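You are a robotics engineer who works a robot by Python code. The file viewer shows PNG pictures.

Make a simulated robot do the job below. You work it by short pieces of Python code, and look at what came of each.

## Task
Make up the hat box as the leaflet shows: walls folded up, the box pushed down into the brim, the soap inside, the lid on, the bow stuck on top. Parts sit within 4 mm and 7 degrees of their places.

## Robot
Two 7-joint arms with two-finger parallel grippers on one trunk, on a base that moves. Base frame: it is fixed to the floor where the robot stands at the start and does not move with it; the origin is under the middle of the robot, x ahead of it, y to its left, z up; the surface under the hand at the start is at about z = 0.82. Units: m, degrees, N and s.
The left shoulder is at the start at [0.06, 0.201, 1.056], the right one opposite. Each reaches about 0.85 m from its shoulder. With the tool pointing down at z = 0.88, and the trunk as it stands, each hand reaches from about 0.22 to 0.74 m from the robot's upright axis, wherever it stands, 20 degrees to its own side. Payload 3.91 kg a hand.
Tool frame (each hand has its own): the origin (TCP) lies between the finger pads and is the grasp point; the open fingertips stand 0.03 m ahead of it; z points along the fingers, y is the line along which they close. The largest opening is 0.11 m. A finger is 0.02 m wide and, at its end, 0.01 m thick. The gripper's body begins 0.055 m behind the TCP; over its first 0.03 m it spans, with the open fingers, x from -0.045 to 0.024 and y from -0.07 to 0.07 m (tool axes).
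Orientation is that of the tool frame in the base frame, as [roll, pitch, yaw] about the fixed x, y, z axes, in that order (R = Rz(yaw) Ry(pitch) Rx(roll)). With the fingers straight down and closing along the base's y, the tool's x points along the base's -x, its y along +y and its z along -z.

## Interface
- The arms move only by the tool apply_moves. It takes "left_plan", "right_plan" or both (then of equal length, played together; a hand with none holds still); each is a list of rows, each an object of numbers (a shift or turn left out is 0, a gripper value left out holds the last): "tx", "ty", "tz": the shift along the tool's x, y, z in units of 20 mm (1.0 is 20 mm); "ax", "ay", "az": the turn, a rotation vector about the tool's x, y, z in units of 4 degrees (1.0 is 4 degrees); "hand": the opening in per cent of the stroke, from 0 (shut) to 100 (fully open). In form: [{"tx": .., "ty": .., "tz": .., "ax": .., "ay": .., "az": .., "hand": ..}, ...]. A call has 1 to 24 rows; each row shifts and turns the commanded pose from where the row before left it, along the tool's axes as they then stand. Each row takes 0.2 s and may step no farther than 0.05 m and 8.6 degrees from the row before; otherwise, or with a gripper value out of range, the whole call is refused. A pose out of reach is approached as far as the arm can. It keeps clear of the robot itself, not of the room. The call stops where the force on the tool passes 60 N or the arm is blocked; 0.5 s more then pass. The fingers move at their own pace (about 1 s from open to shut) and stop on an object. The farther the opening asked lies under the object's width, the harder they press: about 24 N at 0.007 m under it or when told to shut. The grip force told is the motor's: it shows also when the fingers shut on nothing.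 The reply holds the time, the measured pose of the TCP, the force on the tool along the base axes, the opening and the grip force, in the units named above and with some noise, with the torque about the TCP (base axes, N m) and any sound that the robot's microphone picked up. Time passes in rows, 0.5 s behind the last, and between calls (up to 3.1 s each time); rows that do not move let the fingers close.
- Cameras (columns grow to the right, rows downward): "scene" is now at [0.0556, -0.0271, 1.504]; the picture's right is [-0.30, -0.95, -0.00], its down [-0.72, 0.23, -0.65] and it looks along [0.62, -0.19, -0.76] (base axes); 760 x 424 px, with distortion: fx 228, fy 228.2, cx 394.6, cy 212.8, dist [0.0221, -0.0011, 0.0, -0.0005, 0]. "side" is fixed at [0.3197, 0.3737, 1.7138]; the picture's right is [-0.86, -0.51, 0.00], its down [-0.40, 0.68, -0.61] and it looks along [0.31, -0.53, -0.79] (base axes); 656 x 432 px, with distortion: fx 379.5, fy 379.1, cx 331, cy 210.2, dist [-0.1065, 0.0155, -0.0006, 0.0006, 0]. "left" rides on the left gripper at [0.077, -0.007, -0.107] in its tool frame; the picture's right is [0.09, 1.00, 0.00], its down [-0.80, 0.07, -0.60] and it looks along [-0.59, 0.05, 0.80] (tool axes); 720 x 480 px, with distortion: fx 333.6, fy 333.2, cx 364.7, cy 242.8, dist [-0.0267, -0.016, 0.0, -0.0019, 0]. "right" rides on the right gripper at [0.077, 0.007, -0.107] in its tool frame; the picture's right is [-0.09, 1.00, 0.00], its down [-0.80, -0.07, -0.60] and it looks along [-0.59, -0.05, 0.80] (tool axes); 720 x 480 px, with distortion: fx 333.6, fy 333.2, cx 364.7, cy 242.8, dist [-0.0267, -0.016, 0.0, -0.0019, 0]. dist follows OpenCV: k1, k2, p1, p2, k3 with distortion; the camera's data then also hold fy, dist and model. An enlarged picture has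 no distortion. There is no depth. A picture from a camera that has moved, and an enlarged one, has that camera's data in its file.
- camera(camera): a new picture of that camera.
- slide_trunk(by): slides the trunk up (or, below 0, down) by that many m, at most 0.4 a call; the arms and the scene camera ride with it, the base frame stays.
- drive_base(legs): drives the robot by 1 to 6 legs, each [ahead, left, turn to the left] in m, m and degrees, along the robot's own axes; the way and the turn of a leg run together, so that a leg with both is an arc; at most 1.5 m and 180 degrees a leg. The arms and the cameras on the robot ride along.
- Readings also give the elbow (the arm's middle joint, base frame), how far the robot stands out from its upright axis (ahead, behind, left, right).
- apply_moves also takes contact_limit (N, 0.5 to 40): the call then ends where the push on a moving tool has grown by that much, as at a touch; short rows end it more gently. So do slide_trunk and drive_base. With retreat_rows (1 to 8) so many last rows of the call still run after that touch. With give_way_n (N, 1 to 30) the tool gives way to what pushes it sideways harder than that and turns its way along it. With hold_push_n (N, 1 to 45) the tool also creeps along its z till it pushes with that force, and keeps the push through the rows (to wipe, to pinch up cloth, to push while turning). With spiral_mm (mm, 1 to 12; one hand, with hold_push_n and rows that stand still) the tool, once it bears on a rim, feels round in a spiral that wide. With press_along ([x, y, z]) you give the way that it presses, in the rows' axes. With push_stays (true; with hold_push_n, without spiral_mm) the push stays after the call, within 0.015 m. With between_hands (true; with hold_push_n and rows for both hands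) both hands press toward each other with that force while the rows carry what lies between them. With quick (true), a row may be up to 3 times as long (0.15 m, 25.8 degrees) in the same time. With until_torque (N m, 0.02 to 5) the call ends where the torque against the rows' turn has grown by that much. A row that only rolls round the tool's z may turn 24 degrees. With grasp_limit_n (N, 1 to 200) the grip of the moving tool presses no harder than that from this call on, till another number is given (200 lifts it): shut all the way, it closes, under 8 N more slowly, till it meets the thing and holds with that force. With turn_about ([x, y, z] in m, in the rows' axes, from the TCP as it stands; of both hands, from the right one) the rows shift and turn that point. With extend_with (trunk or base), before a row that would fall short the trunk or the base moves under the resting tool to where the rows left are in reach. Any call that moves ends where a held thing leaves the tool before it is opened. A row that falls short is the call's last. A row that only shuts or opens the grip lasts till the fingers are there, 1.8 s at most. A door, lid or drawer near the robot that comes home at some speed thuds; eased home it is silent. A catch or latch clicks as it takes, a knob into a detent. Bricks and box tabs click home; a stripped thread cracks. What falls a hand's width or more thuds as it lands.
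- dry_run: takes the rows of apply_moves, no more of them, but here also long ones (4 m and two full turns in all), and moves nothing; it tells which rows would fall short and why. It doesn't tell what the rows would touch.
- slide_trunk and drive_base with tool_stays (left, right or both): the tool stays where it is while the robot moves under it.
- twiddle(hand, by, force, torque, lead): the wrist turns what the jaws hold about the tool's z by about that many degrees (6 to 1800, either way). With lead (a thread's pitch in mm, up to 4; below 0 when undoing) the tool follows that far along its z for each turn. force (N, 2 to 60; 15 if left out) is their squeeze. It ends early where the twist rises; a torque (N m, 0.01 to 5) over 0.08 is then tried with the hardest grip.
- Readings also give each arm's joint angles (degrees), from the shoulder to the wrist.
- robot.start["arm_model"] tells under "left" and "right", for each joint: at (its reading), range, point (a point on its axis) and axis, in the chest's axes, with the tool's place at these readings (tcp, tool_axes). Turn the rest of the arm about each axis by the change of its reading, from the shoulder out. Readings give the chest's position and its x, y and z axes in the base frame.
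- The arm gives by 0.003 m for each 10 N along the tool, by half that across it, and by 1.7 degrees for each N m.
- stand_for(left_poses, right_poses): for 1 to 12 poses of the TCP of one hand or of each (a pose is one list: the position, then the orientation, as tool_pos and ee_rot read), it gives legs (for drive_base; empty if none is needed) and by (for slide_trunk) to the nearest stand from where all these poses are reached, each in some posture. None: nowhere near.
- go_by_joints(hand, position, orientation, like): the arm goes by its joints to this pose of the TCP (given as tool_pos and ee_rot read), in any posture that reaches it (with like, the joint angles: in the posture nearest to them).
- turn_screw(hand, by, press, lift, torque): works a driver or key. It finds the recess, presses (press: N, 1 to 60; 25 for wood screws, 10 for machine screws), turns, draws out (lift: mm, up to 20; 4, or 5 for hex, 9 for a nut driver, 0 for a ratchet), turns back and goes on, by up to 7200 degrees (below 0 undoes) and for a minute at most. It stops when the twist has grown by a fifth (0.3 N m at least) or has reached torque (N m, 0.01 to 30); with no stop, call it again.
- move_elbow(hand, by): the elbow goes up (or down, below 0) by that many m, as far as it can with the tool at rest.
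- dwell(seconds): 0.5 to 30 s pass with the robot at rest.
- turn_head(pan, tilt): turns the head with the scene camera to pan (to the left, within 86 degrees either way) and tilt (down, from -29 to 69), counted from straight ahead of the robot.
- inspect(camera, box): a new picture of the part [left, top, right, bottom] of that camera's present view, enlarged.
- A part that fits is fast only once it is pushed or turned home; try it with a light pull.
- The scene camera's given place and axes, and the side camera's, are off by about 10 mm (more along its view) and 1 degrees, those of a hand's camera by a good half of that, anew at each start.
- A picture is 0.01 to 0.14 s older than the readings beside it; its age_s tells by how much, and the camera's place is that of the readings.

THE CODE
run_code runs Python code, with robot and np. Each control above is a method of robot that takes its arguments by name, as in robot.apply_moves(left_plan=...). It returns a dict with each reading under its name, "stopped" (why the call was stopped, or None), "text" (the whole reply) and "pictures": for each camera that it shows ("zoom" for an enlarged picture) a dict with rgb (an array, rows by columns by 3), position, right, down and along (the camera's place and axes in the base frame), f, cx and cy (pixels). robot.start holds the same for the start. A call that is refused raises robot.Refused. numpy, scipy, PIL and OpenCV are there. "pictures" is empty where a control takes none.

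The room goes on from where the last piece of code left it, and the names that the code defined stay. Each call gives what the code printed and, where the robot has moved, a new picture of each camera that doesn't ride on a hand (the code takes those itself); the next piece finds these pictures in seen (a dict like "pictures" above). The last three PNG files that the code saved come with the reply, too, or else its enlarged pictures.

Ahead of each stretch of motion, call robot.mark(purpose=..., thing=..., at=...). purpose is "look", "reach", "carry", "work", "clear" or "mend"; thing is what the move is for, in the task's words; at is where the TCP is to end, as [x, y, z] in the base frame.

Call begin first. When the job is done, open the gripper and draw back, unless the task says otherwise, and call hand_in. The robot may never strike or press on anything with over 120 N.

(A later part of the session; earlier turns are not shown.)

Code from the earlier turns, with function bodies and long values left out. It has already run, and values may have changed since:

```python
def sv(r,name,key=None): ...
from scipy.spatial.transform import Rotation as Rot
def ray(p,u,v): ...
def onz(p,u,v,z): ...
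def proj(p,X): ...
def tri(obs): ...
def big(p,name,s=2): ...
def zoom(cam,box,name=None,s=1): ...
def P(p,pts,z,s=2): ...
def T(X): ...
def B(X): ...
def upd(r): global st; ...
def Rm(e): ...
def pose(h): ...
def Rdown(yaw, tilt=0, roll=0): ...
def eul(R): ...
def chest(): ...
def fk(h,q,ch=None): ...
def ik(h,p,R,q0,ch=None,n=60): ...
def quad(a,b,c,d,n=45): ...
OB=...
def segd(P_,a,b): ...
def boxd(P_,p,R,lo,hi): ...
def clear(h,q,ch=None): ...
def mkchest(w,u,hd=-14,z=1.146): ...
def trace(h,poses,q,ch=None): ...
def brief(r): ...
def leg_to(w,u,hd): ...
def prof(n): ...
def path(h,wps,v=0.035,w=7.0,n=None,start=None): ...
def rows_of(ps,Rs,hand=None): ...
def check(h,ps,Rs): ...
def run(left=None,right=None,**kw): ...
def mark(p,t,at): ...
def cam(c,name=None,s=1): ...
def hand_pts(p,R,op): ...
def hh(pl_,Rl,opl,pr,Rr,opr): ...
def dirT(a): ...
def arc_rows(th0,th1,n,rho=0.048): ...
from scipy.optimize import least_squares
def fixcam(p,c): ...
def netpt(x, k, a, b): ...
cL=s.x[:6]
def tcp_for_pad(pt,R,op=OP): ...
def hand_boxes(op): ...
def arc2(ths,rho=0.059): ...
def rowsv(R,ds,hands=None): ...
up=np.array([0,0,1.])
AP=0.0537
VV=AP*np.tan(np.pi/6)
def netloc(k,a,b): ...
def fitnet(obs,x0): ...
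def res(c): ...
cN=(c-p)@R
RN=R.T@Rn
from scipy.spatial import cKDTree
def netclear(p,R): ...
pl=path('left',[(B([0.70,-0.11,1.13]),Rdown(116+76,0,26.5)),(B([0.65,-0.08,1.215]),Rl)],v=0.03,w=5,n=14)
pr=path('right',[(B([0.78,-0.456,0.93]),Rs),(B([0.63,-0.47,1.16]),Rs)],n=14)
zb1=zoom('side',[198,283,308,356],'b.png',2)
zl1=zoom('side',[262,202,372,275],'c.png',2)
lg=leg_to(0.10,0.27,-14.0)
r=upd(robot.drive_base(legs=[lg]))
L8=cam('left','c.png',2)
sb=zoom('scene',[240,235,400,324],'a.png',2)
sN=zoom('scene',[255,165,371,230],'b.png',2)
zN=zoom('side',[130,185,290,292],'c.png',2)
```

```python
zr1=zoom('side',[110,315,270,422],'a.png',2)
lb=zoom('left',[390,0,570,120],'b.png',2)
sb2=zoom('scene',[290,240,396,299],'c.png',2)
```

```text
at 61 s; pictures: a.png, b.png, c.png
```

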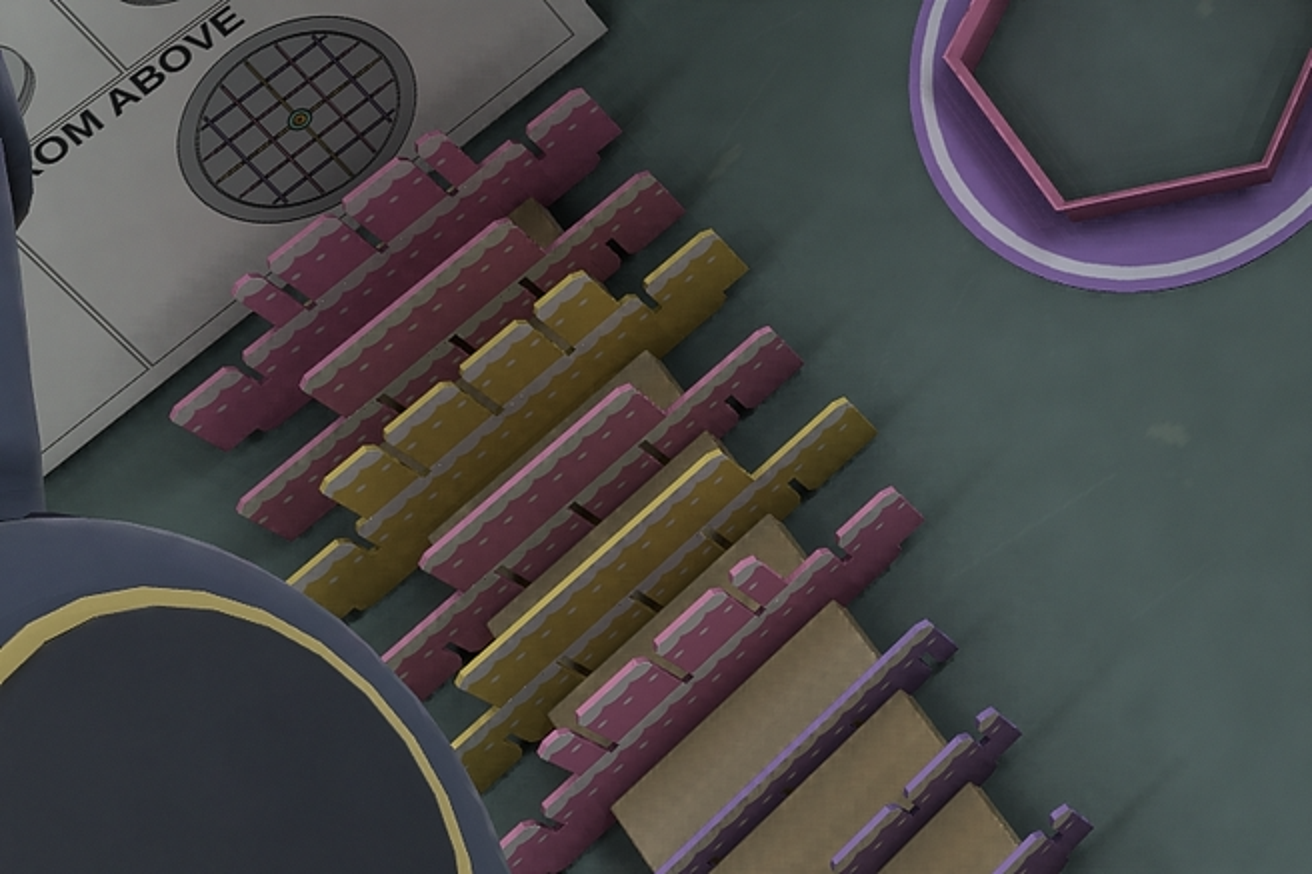

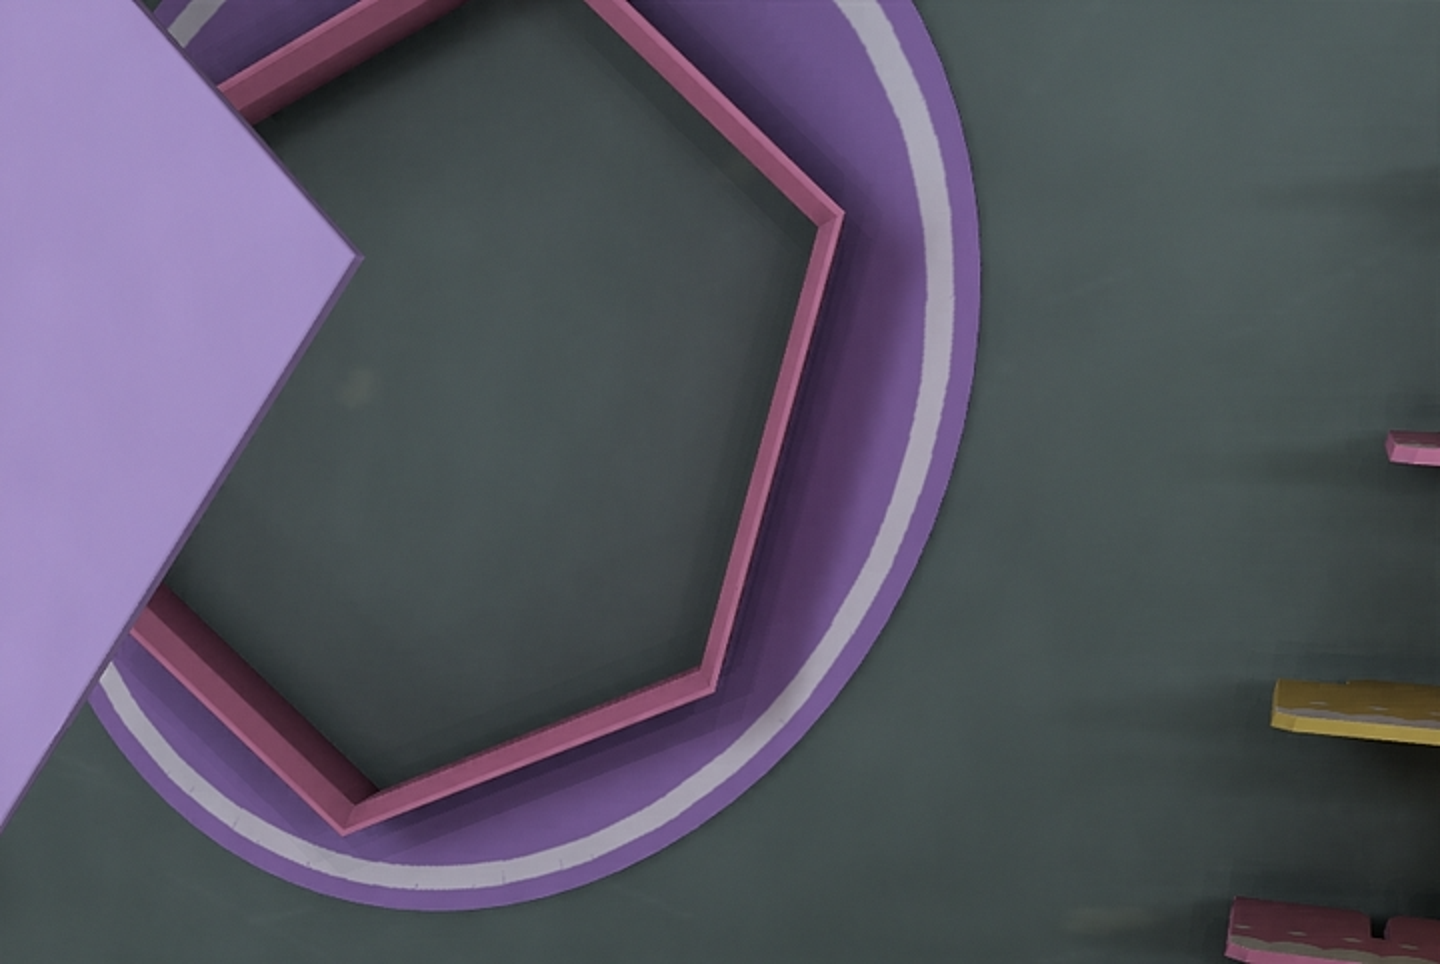

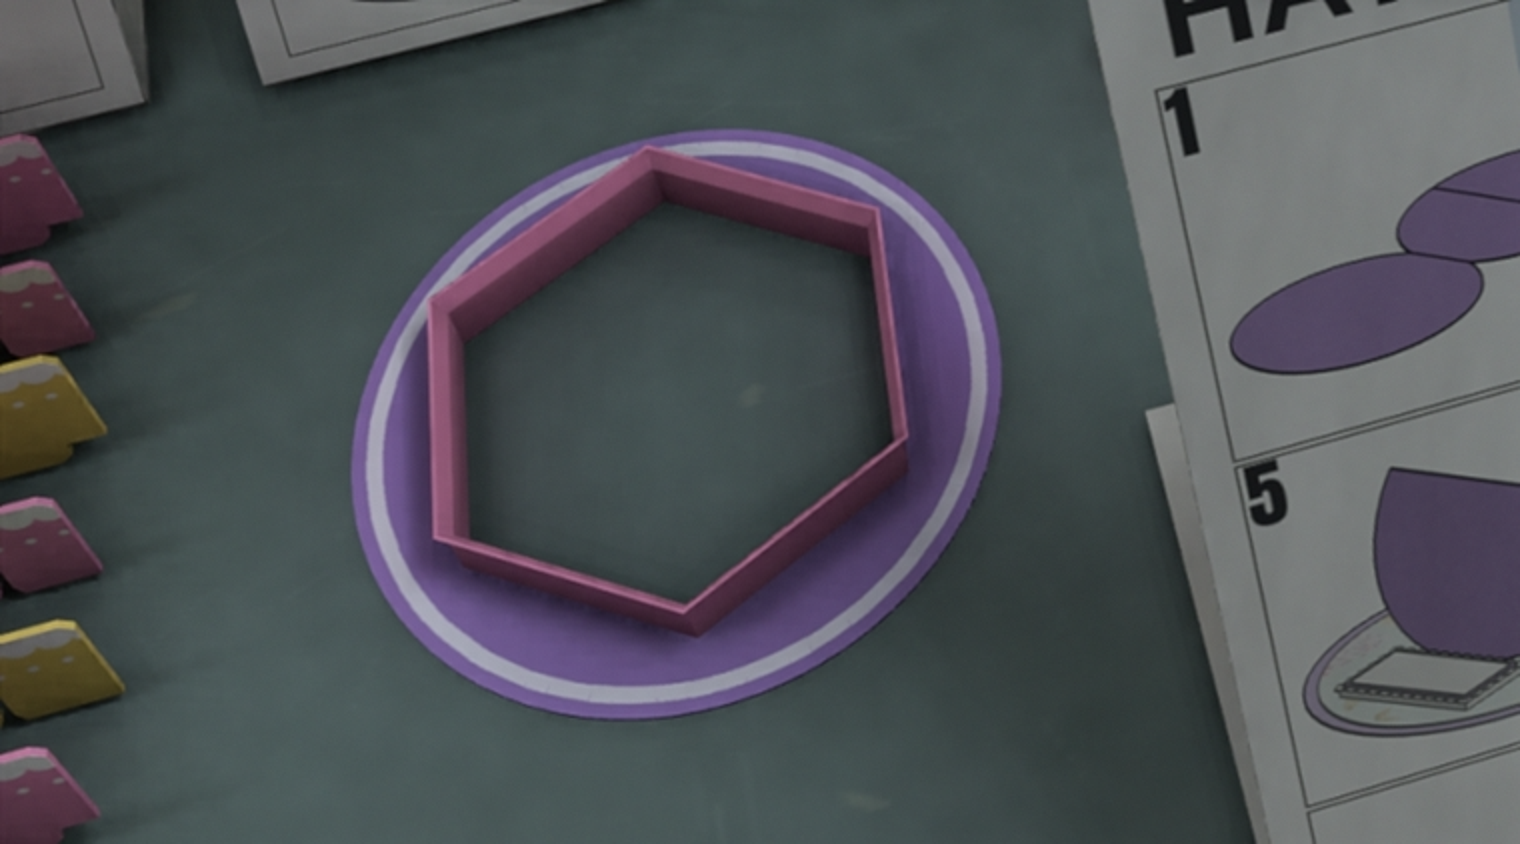

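```python
def px(l): return (np.array(l,float)+.5)/2-.5
def hexv(cx,cy,yaw,r,z,ks): return np.array([[cx+r*np.cos(yaw+np.radians(60*k+30)),cy+r*np.sin(yaw+np.radians(60*k+30)),z] for k in ks])
ZT=0.8208
def res(v):
    cS,cH,dL=v[:6],v[6:12],v[12:18];n=v[18:24];bx,by,ya,rt,ht,rth,hth,zt=v[24:32];o=[]
    Rn=Rot.from_rotvec(n[3:]).as_matrix();V=np.array([n[:3]+Rn@netloc(k,AP,VV) for k in range(6)])
    o+=list((proj(fixcam(sN,cH),V)-px([(485,513),(765,632),(1030,531),(1017,335),(768,233),(505,307)])).ravel())
    o+=list((proj(fixcam(zN,cS),V)-px([(494,581),(792,573),(925,395),(788,239),(518,237),(361,398)])).ravel())
    o+=list((proj(fixcam(L8,cL+dL),V[:5])-px([(735,268),(604,105),(507,182),(523,347),(608,470)])).ravel()*2)
    H=lambda r,z,ks:hexv(bx,by,ya,r,zt+z,ks)
    o+=list((proj(fixcam(sb2,cH),H(rt,ht,range(6)))-px([(434,539),(686,614),(908,438),(878,208),(648,146),(428,298)])).ravel())
    o+=list((proj(fixcam(zb1,cS),H(rt,ht,range(6)))-px([(503,707),(834,636),(965,335),(782,117),(470,176),(321,463)])).ravel())
    o+=list((proj(fixcam(lb,cL+dL),H(rt,ht,[0,5,4]))-px([(845,213),(716,691),(344,836)])).ravel())
    o+=list((proj(fixcam(zb1,cS),H(rth,hth,[4,3,5]))-px([(487,199),(776,141),(349,467)])).ravel())
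    o+=list((proj(fixcam(sb2,cH),H(rth,hth,[4,5,3]))-px([(657,171),(452,317),(868,226)])).ravel())
    o+=list((proj(fixcam(lb,cL+dL),H(rth,hth,[0,5,4]))-px([(819,226),(701,672),(355,803)])).ravel())
    o+=list((proj(fixcam(zb1,cS),H(rth,0,[4,3]))-px([(499,227),(785,174)])).ravel())
    o+=list((proj(fixcam(sb2,cH),H(rth,0,[4,5,3]))-px([(664,200),(463,340),(871,253)])).ravel())
    o+=list(cS[:3]/.01)+list(cS[3:]/.017)+list(cH[:3]/.01)+list(cH[3:]/.017)+list(dL[:3]/.0015)+list(dL[3:]/.006)+[(zt-ZT)/.001]
    return np.array(o)
p,R=pose('left')
s=least_squares(res,np.r_[np.zeros(18),p+R@cN,Rot.from_matrix(R@RN).as_rotvec(),.661,.173,np.radians(72),.0675,.02,.063,.013,ZT],x_scale=.001)
v=s.x;cS,cH,dL=v[:6],v[6:12],v[12:18];print(cS,cH,dL,'rms',np.sqrt((s.fun**2).mean()),np.abs(s.fun).max())
brim=np.array([v[24],v[25],v[31]]);byaw=np.degrees(v[26])+14;print('brim',T(brim),byaw,'top apothem',v[27]*.866,'h',v[28],'throat apothem',v[29]*.866,'h',v[30])
cN=(v[18:21]-p)@R;RN=R.T@Rot.from_rotvec(v[21:24]).as_matrix();print(cN,eul(RN), 'hinge',cN+RN@netloc(0,AP,0))
for a,b in [((365,363),(628,385)),((385,445),(712,450)),((378,262),(577,271)),((500,380),(768,327)),((512,460),(842,398)),((343,535),(750,557))]:
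    X,er=tri([(fixcam(sb,cH),*px(a)),(fixcam(zr1,cS),*px(b))]);print(T(X),np.round(er,4))
X,er=tri([(fixcam(sb2,cH),*px((1146,410))),(fixcam(zb1,cS),*px((1182,188)))]);print('easel rear corner',T(X),er,T(P(fixcam(zb1,cS),[(1182,188)],ZT)))
X,er=tri([(fixcam(sb,cH),*px((1186,18))),(fixcam(zl1,cS),*px((482,657)))]);print('easel top corner',T(X),er)
```

```text
[-0.0042 -0.0036 -0.0087 -0.0106 -0.0026 -0.007 ] [-0.0012 -0.0078 -0.0117 -0.003  -0.013  -0.0057] [ 0.0007 -0.001   0.0014 -0.0077  0.0013  0.0075] rms 0.732852627537383 2.5210540979413736
brim [[0.5956 0.3399 0.8214]] 86.62553502952643 top apothem 0.05858610688108235 h 0.019896409225576773 throat apothem 0.05461634270598833 h 0.014781875173116547
[-0.0087 -0.0362  0.0963] [-179.8485   43.5312   89.942 ] hinge [-0.0087  0.0027  0.0593]
[[0.5935 0.5216 0.893 ]] [0.0003 0.0003]
[[0.5608 0.5144 0.8918]] [0.0001 0.0001]
[[0.6274 0.5143 0.9029]] [0. 0.]
[[0.5906 0.4853 0.864 ]] [0. 0.]
[[0.5567 0.481  0.8657]] [0.0001 0.0001]
[[0.523  0.5208 0.9079]] [0. 0.]
easel rear corner [[0.5574 0.2238 0.8235]] [np.float64(0.00012607704868518803), np.float64(0.00012607704868532229)] [[0.5582 0.2232 0.8208]]
easel top corner [[0.5185 0.2226 1.0846]] [np.float64(0.0004372418951040306), np.float64(0.0004372418951038736)]
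at 61 s; pictures: none, as the robot has not moved
```

```python
OB['easel']=B(np.r_[quad([.367,-.207,.82],[.367,.224,.82],[.52,.224,1.085],[.52,-.207,1.085]),quad([.559,-.207,.82],[.559,.224,.82],[.52,.224,1.085],[.52,-.207,1.085])])
OB['rack']=B(np.r_[quad([.36,.48,.866],[.71,.48,.866],[.71,.513,.866],[.36,.513,.866],30),quad([.52,.513,.905],[.71,.513,.905],[.71,.61,.905],[.52,.61,.905],30)])
KD={k:cKDTree(v) for k,v in OB.items()}
hinT=cN+RN@netloc(0,AP,0)
Rl=Rdown(byaw+76,0,27)
eb=dirT(byaw)
hin_goal=brim+eb*AP;hin_goal[2]=brim[2]+0.0199+0.001
hov=hin_goal+up*0.045+eb*0.004-Rl@hinT
pl=path('left',[(hov+up*.12+eb*.01+dirT(0)*.012,Rl),(hov,Rl)],v=0.032);check('left',*pl)
for a,b in list(zip(*pl))[::2]:print(netclear(a,b))
print(netclear(hov,Rl),np.degrees(np.arctan2(*((Rl@RN)[:2,0][::-1])))+14)
print(robot.dry_run(left_plan=rows_of(*pl))['text'])
mark('carry','box (card) to the brim',hin_goal-Rl@hinT)
r=run(left=rows_of(*pl))
L9=cam('left','a.png',2)
sb3=zoom('scene',[280,230,400,297],'b.png',2)
zb3=zoom('side',[180,262,330,362],'c.png',2)
```

```text
left rows 11 maxerr 0.0002 q [ 11.  45.   7.  95.   3.  42. -11.] {'easel': ('fing', 0.128), 'hatleaf': ('fing', 0.151), 'wall': ('j6', 0.243), 'rack': ('fing', 0.019)}
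({'easel': 0.067, 'hatleaf': 0.135, 'wall': 0.181, 'rack': 0.279}, 1.113)
({'easel': 0.056, 'hatleaf': 0.129, 'wall': 0.192, 'rack': 0.249}, 1.083)
({'easel': 0.056, 'hatleaf': 0.115, 'wall': 0.209, 'rack': 0.19}, 1.024)
({'easel': 0.043, 'hatleaf': 0.095, 'wall': 0.222, 'rack': 0.136}, 0.963)
({'easel': 0.029, 'hatleaf': 0.072, 'wall': 0.23, 'rack': 0.093}, 0.902)
({'easel': 0.018, 'hatleaf': 0.05, 'wall': 0.234, 'rack': 0.063}, 0.85)
({'easel': 0.016, 'hatleaf': 0.045, 'wall': 0.235, 'rack': 0.058}, 0.84) 86.66941094266087
every row is in reach
left T [0.5928 0.4229 0.9421] B [0.6775, 0.2669, 0.9421] [-153.0, -0.1, 162.5] F [-0.2, 0.3, 0.4] M [0.0, 0.02, 0.0] op 0.0008 gf 10.7
right T [0.6285 0.0248 1.1602] B [0.6158, -0.128, 1.1602] [179.8, 8.1, 171.7] F [0.4, -0.3, -0.4] M [0.02, -0.01, 0.03] op 0.0528 gf 11.0
t 63.9 stopped None base [0.1573, 0.238, -14.1] chest [0.162, 0.2375, 1.1405]
left [10.7, 45.2, 6.4, 94.7, 3.2, 42.6, -11.7] {'easel': ('fing', 0.129), 'hatleaf': ('fing', 0.152), 'wall': ('j6', 0.299), 'rack': ('fing', 0.019)}
at 64 s; pictures: scene, side, a.png, b.png, c.png
```

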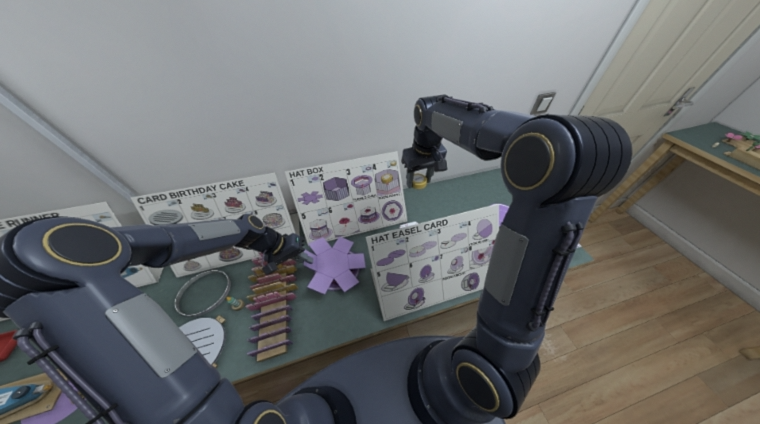

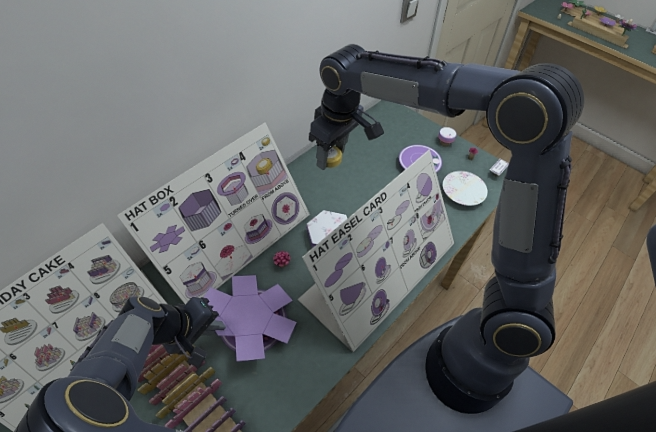

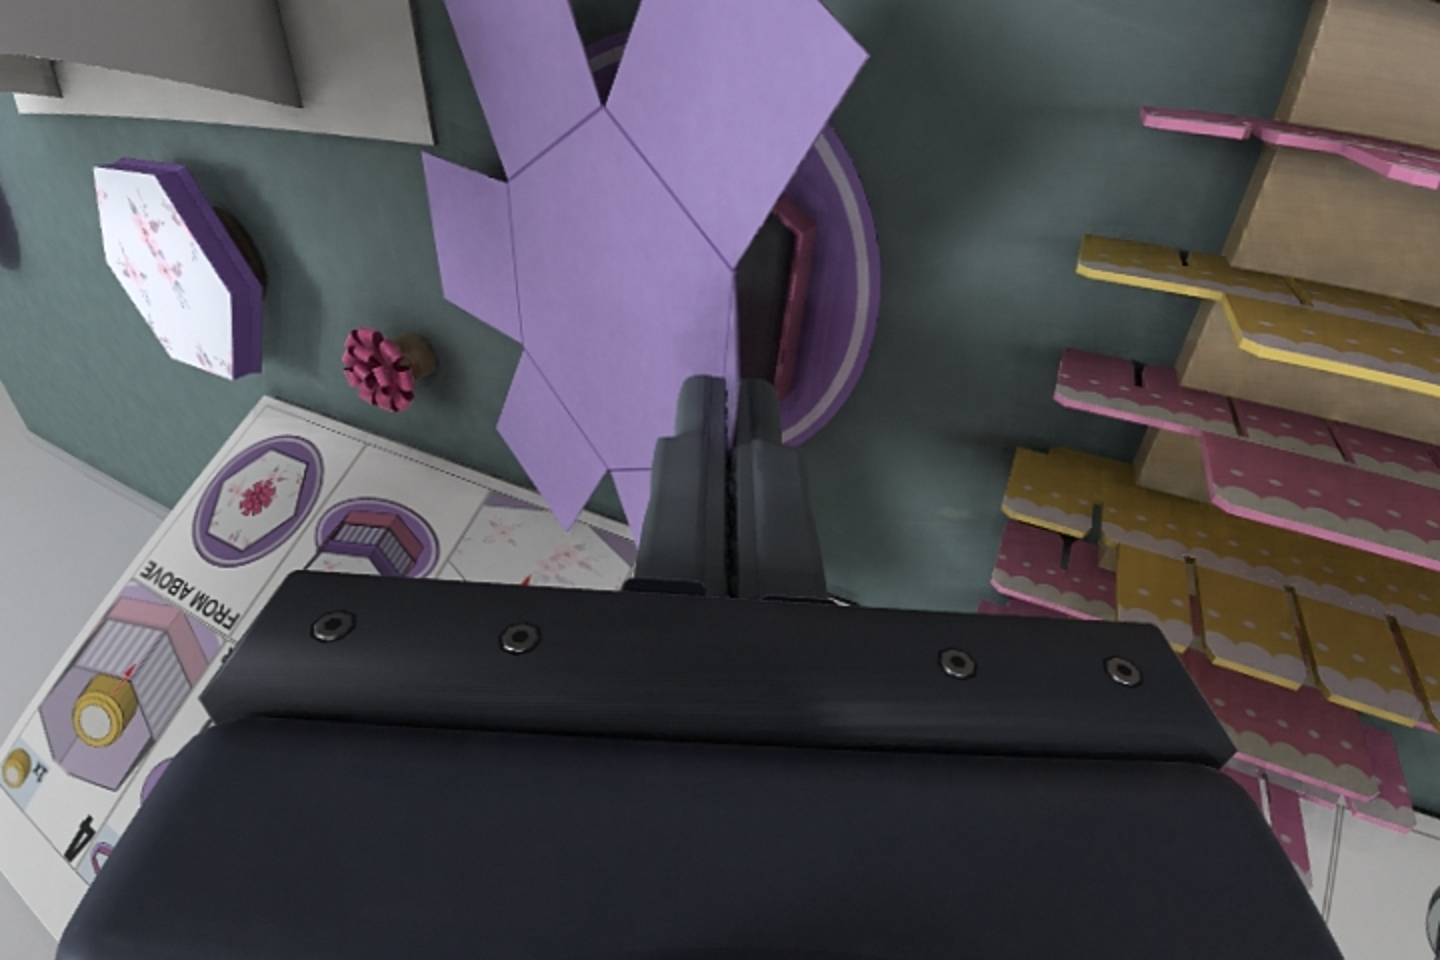

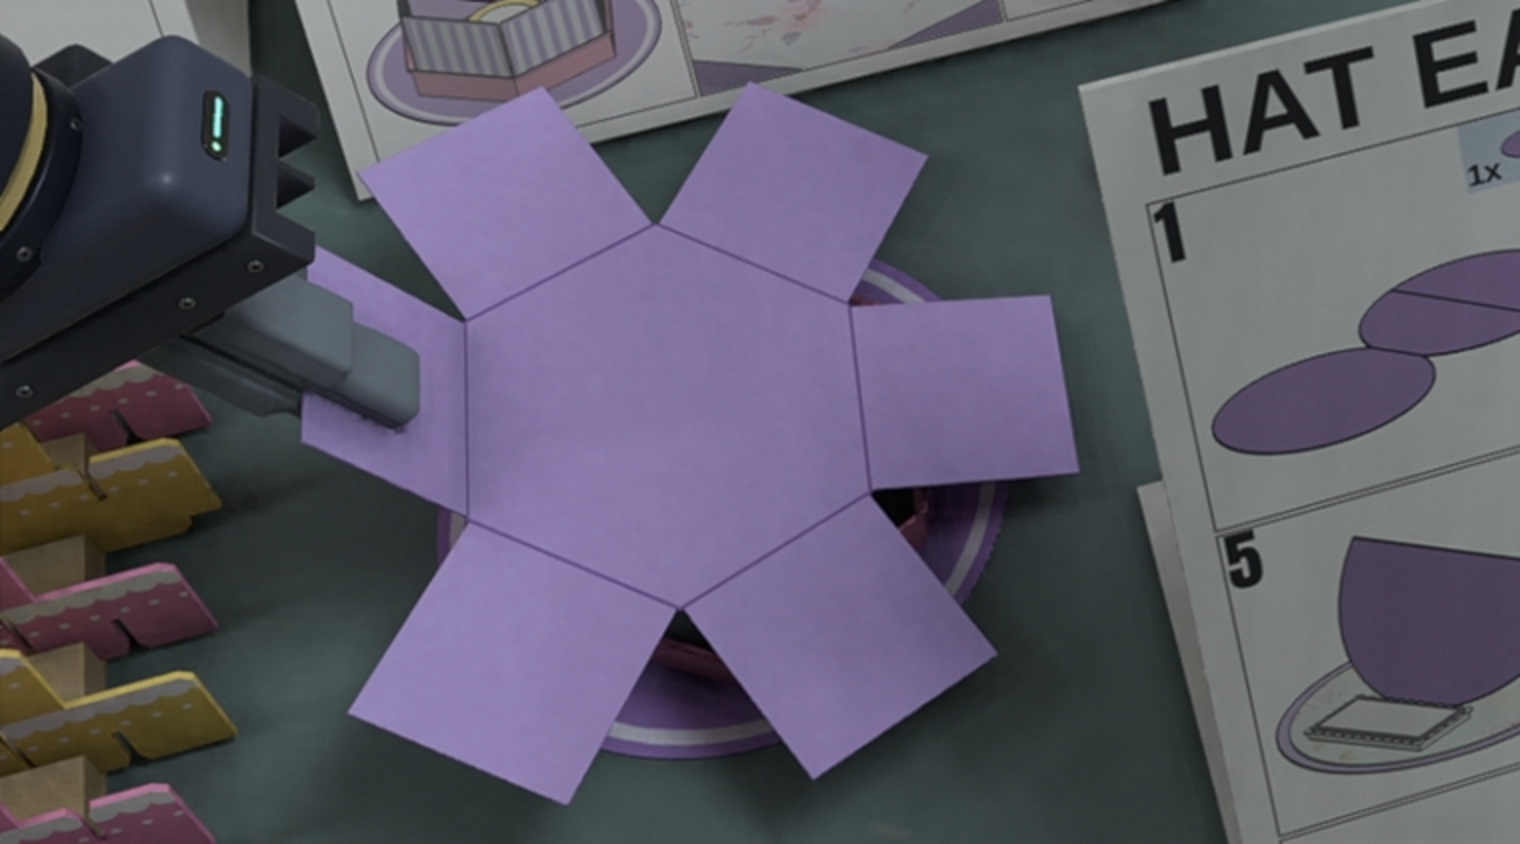

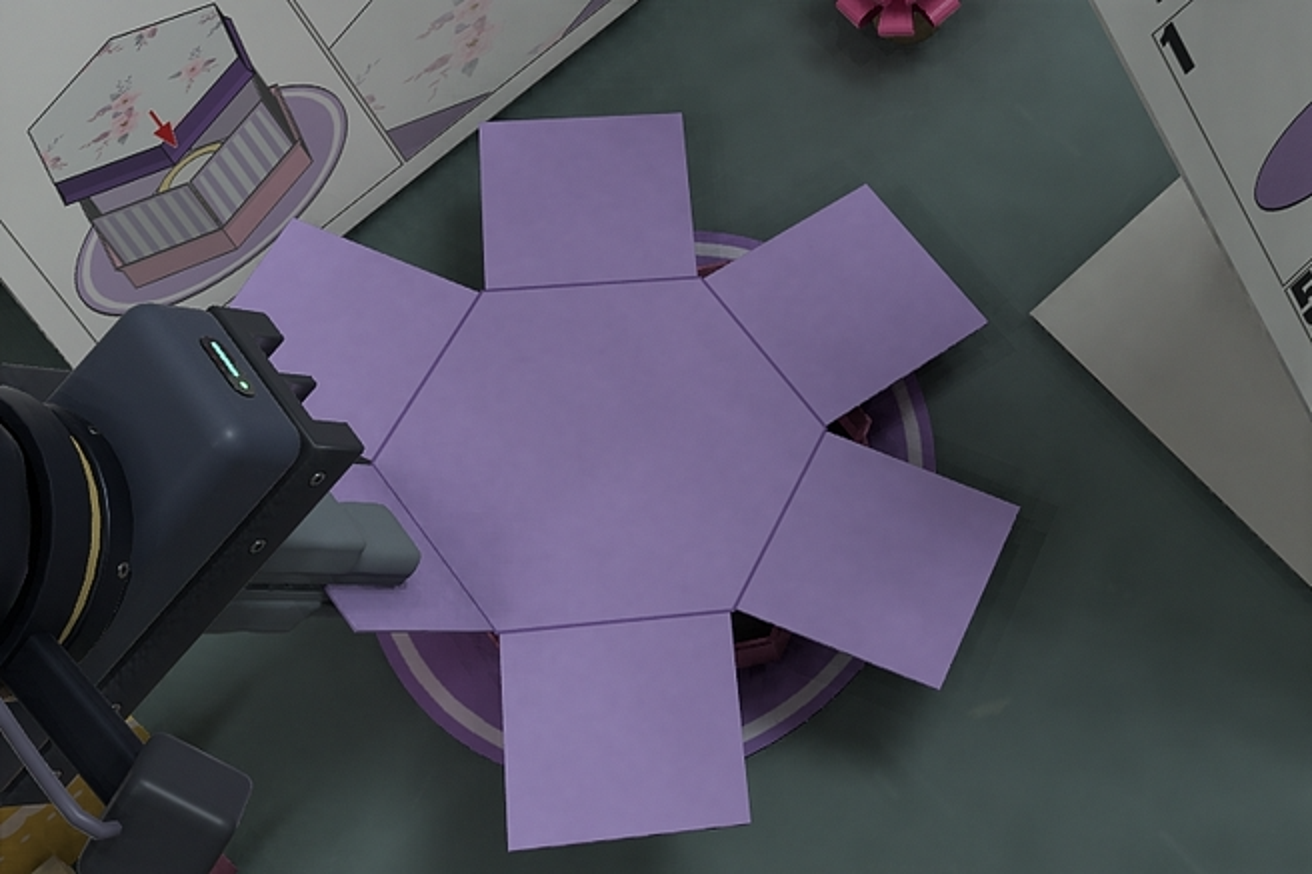

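```python
def Vobs(l): return [((k,AP,VV),x) for k,x in enumerate(l) if x is not None]
p,R=pose('left')
oH=(fixcam(sb3,cH),Vobs([(468,519),(682,608),(870,491),(850,305),(657,224),(466,321)]))
oS=(fixcam(zb3,cS),Vobs([(498,632),(734,610),(827,429),(702,277),(483,292),(372,462)]))
x0=np.r_[p+R@cN,Rot.from_matrix(R@RN).as_rotvec()]
c,Rn,er=fitnet([oH,oS],x0);h_=c+Rn@netloc(0,AP,0)
print(er,'hinge by cams',T(h_),'by tool',T(p+R@hinT),'goal',T(hin_goal),'yaw',np.degrees(np.arctan2(Rn[1,0],Rn[0,0]))+14,'rpy',eul(Rn))
q=fixcam(L9,cL+dL)
for uv in((292,571),(1155,625)):
    o,d=ray(q,*px(uv));o=(o-p)@R;d=d@R;print(o+d*(-0.055-o[2])/d[2])
pg=hin_goal-R@hinT
for xx in(.024,-.026): print('corner',T(pg+R@np.array([xx,.056,-.055])))
print('rack corners',[T(tri([(fixcam(sb,cH),*px(a)),(q,*px(b))])[0]).round(4) for a,b in[((365,363),(1218,505)),((385,445),(1243,350))]])
```

```text
0.696450125671447 hinge by cams [[0.5967 0.3978 0.8896]] by tool [[0.5999 0.3979 0.888 ]] goal [[0.5988 0.3935 0.8423]] yaw 86.3834934563839 rpy [  0.6478 -16.787   72.3835]
[ 0.0178 -0.0533 -0.055 ]
[ 0.0185  0.0574 -0.055 ]
corner [[0.5724 0.4947 0.92  ]]
corner [[0.6223 0.4916 0.9199]]
rack corners [array([[0.6035, 0.5266, 0.8783]]), array([[0.5632, 0.5148, 0.8881]])]
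at 64 s; pictures: none, as the robot has not moved
```

```python
p,R=pose('left');dl=hin_goal+up*0.0005-h_
R2_=Rot.from_euler('z',0.2,degrees=True).as_matrix()@R
pl=path('left',[(p+np.r_[dl[:2],-0.016],R2_),(p+dl,R2_)],n=8)
mark('carry','box (card) to the brim',p+dl)
r=run(left=rows_of(*pl),contact_limit=4)
L10=cam('left','a.png',2)
sb4=zoom('scene',[280,230,400,297],'b.png',2)
zb4=zoom('side',[180,262,330,362],'c.png',2)
```

```text
left T [0.593  0.4199 0.8947] B [0.677, 0.264, 0.8947] [-152.9, -0.1, 162.9] F [0.8, 0.4, 0.7] M [-0.05, -0.05, 0.0] op 0.0008 gf 10.4
right T [0.6286 0.0247 1.1601] B [0.6159, -0.1281, 1.1601] [179.8, 8.1, 171.7] F [0.4, 0.5, -0.4] M [0.01, 0.02, -0.03] op 0.0528 gf 11.1
t 66.3 stopped None base [0.1573, 0.238, -14.1] chest [0.1621, 0.2374, 1.1406]
left [12.3, 51.5, 6.2, 93.7, 3.1, 37.3, -13.5] {'easel': ('fing', 0.125), 'hatleaf': ('fing', 0.135), 'wall': ('j6', 0.297), 'rack': ('fing', 0.0)}
at 66 s; pictures: scene, side, a.png, b.png, c.png
```

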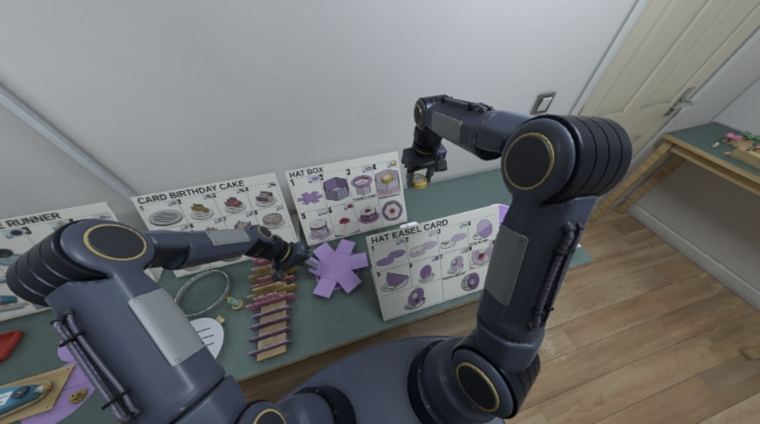

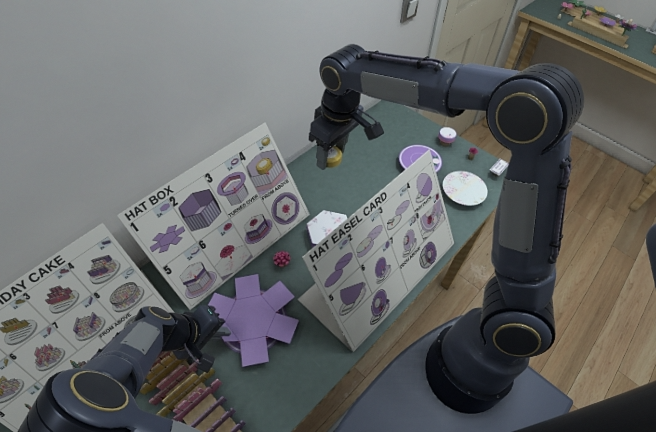

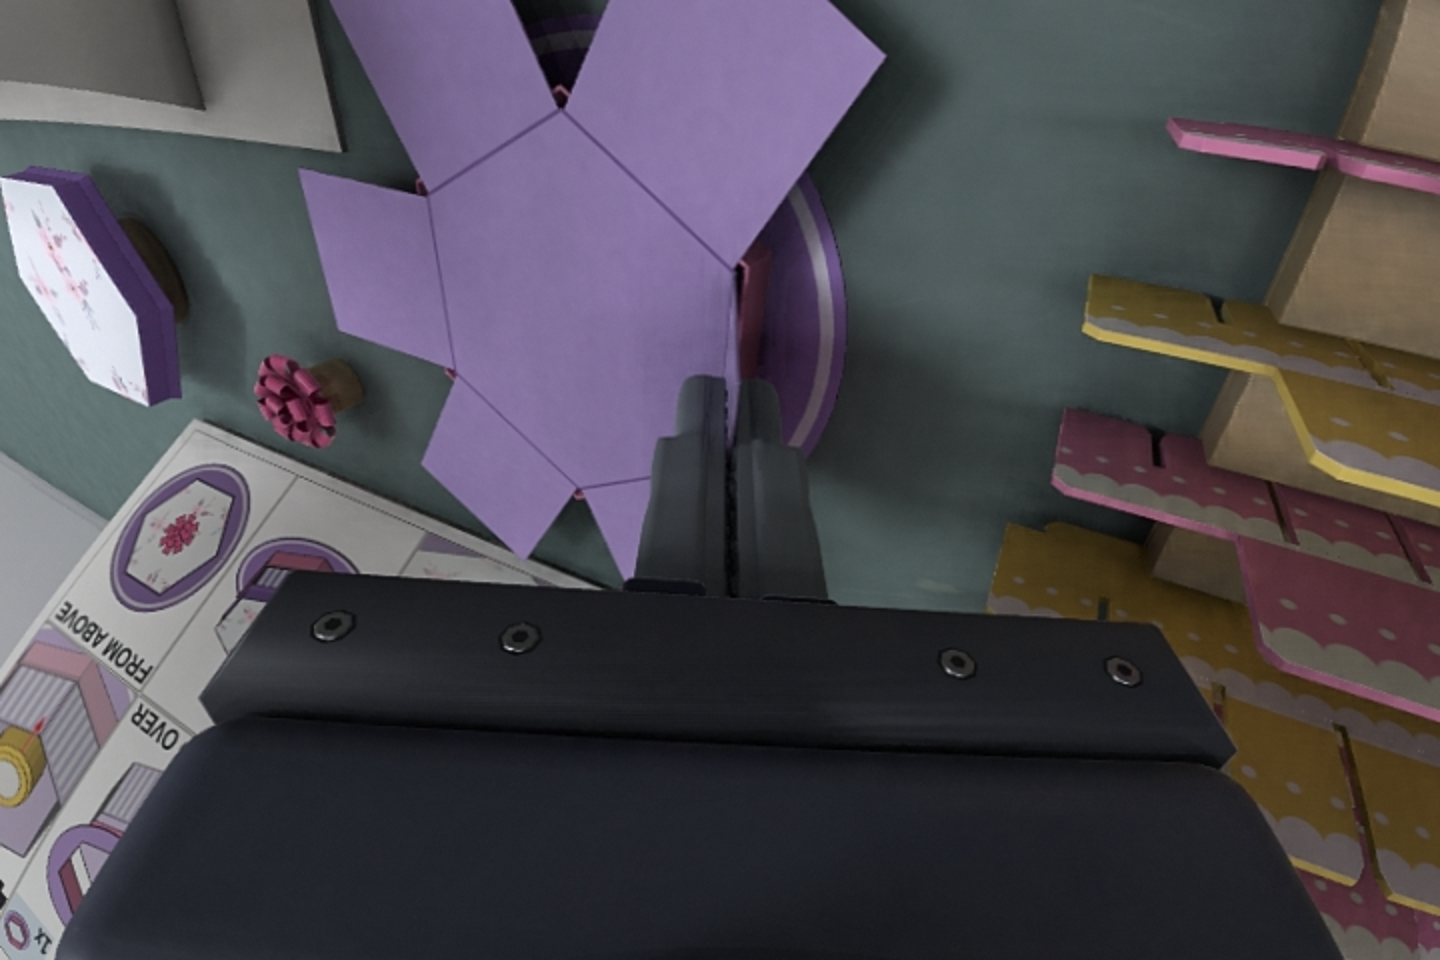

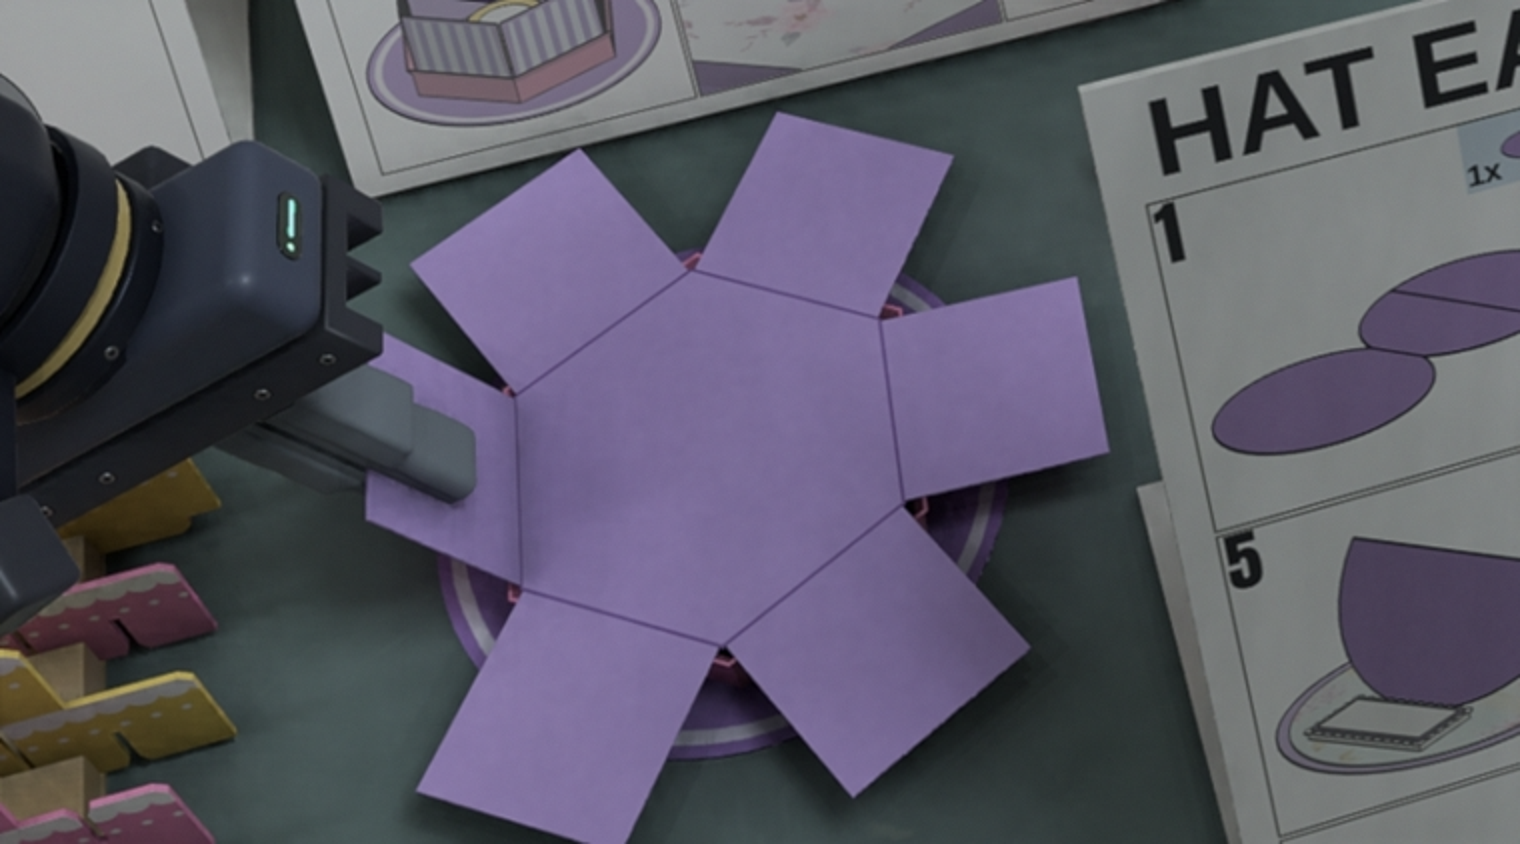

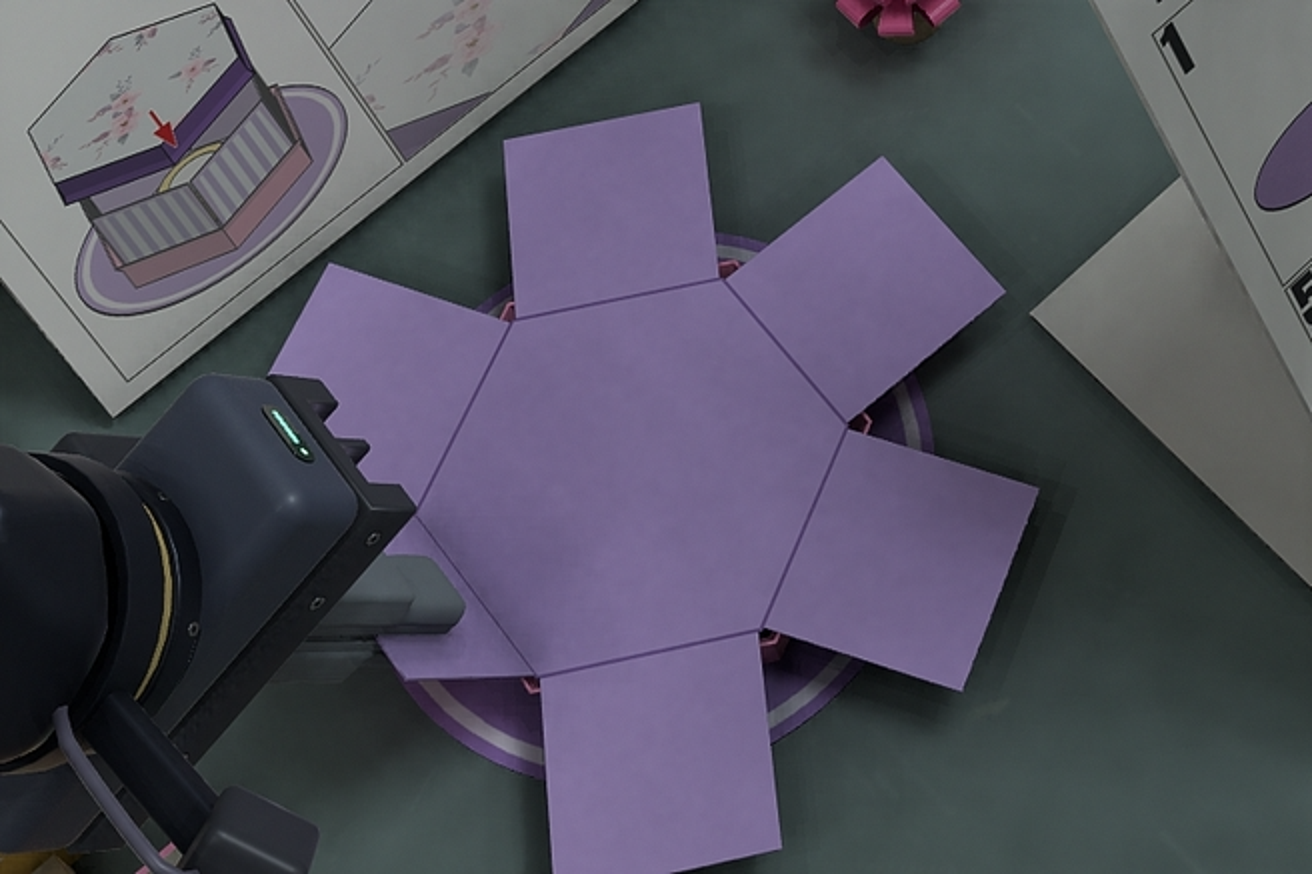

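```python
def hexfit(X):
    c=X.mean(0);a=[np.degrees(np.arctan2(*(x-c)[1::-1]))+14-30-60*k for k,x in enumerate(X)];a=(np.array(a)-86+180)%360-180+86
    return T(c)[0],a.mean(),np.linalg.norm((X-c)[:,:2],axis=1).mean()*.866
zt=brim[2]
nH=[(522,590),(723,646),(904,503),(881,318),(694,270),(515,396)];bH=[(509,599),(726,667),(928,512),(902,308),(697,254),(505,388)]
q=fixcam(sb4,cH);print(hexfit(P(q,nH,zt+.0209)),hexfit(P(q,bH,zt+.0199)))
nS=[(538,677),(762,630),(848,426),(723,279),(512,321),(416,512)]
q=fixcam(zb4,cS);print(hexfit(P(q,nS,zt+.0209)))
print(T(P(q,[(528,692),(780,638),(871,421),(735,260),(506,303)],zt+.0199))[:,:2]-T(hexv(brim[0],brim[1],np.radians(byaw-14),.0676,0,range(5)))[:,:2])
c,Rn,er=fitnet([(fixcam(sb4,cH),Vobs(nH)),(q,Vobs(nS))],x0);print(er,T(c),eul(Rn),T(brim))
```

```text
(array([0.5955, 0.3415, 0.8423]), np.float64(87.04368075125664), np.float64(0.053689250358011587)) (array([0.5957, 0.3403, 0.8413]), np.float64(86.34033818030825), np.float64(0.05872575355613591))
(array([0.5956, 0.3415, 0.8423]), np.float64(87.02039565565094), np.float64(0.05372979473583903))
[[ 0.001   0.0008]
 [ 0.0004 -0.0014]
 [ 0.0003  0.0001]
 [ 0.0004  0.0002]
 [ 0.0008  0.0007]]
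1.4190141881045975 [[0.5953 0.3415 0.8427]] [ 0.21    0.2229 72.985 ] [[0.5956 0.3399 0.8214]]
at 66 s; pictures: none, as the robot has not moved
```

```python
p,R=pose('left')
mark('carry','box (card) to the brim',p-eb*.0016)
r=run(left=rowsv(R,[-eb*.0016,0*eb,0*eb],[None,None,0.032])+[{}])
p,R=pose('left');Rv=Rdown(byaw+76,0,0)
top=brim+up*(0.021+0.03+0.012)
pl=path('left',[(p-R[:,2]*.04,R),(brim+eb*.045+up*.118,Rdown(byaw+76,0,12)),(top+up*.025,Rv),(top,Rv)],v=0.025,w=6)
RL=rows_of(*pl);RL[4]['hand']=0.05/.11*100
wall=np.array([hin_goal+s*(eb*np.cos(np.radians(a))+up*np.sin(np.radians(a)))+dirT(byaw+90)*b for a in(50,58) for s in np.linspace(0,.06,13) for b in(-.01,0,.01)])
for i,(a,b) in enumerate(zip(*pl)):
    op=0.032 if i<5 else 0.05
    print(i,T(a)[0],[round(float(boxd(wall,a,b,[-.01,min(s*op/2,s*(op/2+.016)),-.055],[.01,max(s*op/2,s*(op/2+.016)),.03])),3) for s in(-1,1)],round(float(boxd(OB['rack'],a,b,[-.045,-.057,-.11],[.024,.057,-.055])),3))
sb5=zoom('scene',[280,230,400,297],'b.png',2)
```

```text
left T [0.5933 0.4176 0.8949] B [0.6767, 0.2617, 0.8949] [-152.9, -0.1, 162.9] F [0.1, 0.5, -1.0] M [0.01, -0.03, 0.01] op 0.0316 gf 0.0
right T [0.6286 0.0247 1.1601] B [0.6159, -0.1281, 1.1601] [179.8, 8.1, 171.7] F [-0.3, -1.0, -0.6] M [0.04, 0.01, 0.0] op 0.0528 gf 10.7
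t 67.8 stopped None base [0.1573, 0.238, -14.1] chest [0.1621, 0.2374, 1.1405]
left [12.1, 51.7, 6.2, 93.6, 3.1, 37.2, -13.3] {'easel': ('fing', 0.123), 'hatleaf': ('fing', 0.134), 'wall': ('j6', 0.297), 'rack': ('fing', 0.0)}
0 [0.5933 0.4176 0.8949] [0.021, 0.0] 0.023
1 [0.5934 0.4241 0.9038] [0.02, 0.001] 0.025
2 [0.594  0.4326 0.9199] [0.022, 0.002] 0.038
3 [0.5944 0.4351 0.9319] [0.026, 0.01] 0.052
4 [0.5958 0.4199 0.9365] [0.037, 0.009] 0.066
5 [0.5977 0.396  0.939 ] [0.064, 0.007] 0.086
6 [0.5981 0.3745 0.9376] [0.078, 0.017] 0.106
7 [0.5966 0.3504 0.9249] [0.089, 0.03] 0.122
8 [0.5956 0.3399 0.9077] [0.086, 0.03] 0.127
9 [0.5956 0.3399 0.8929] [0.081, 0.022] 0.116
10 [0.5956 0.3399 0.8844] [0.08, 0.017] 0.11
at 68 s; pictures: scene, side, b.png
```

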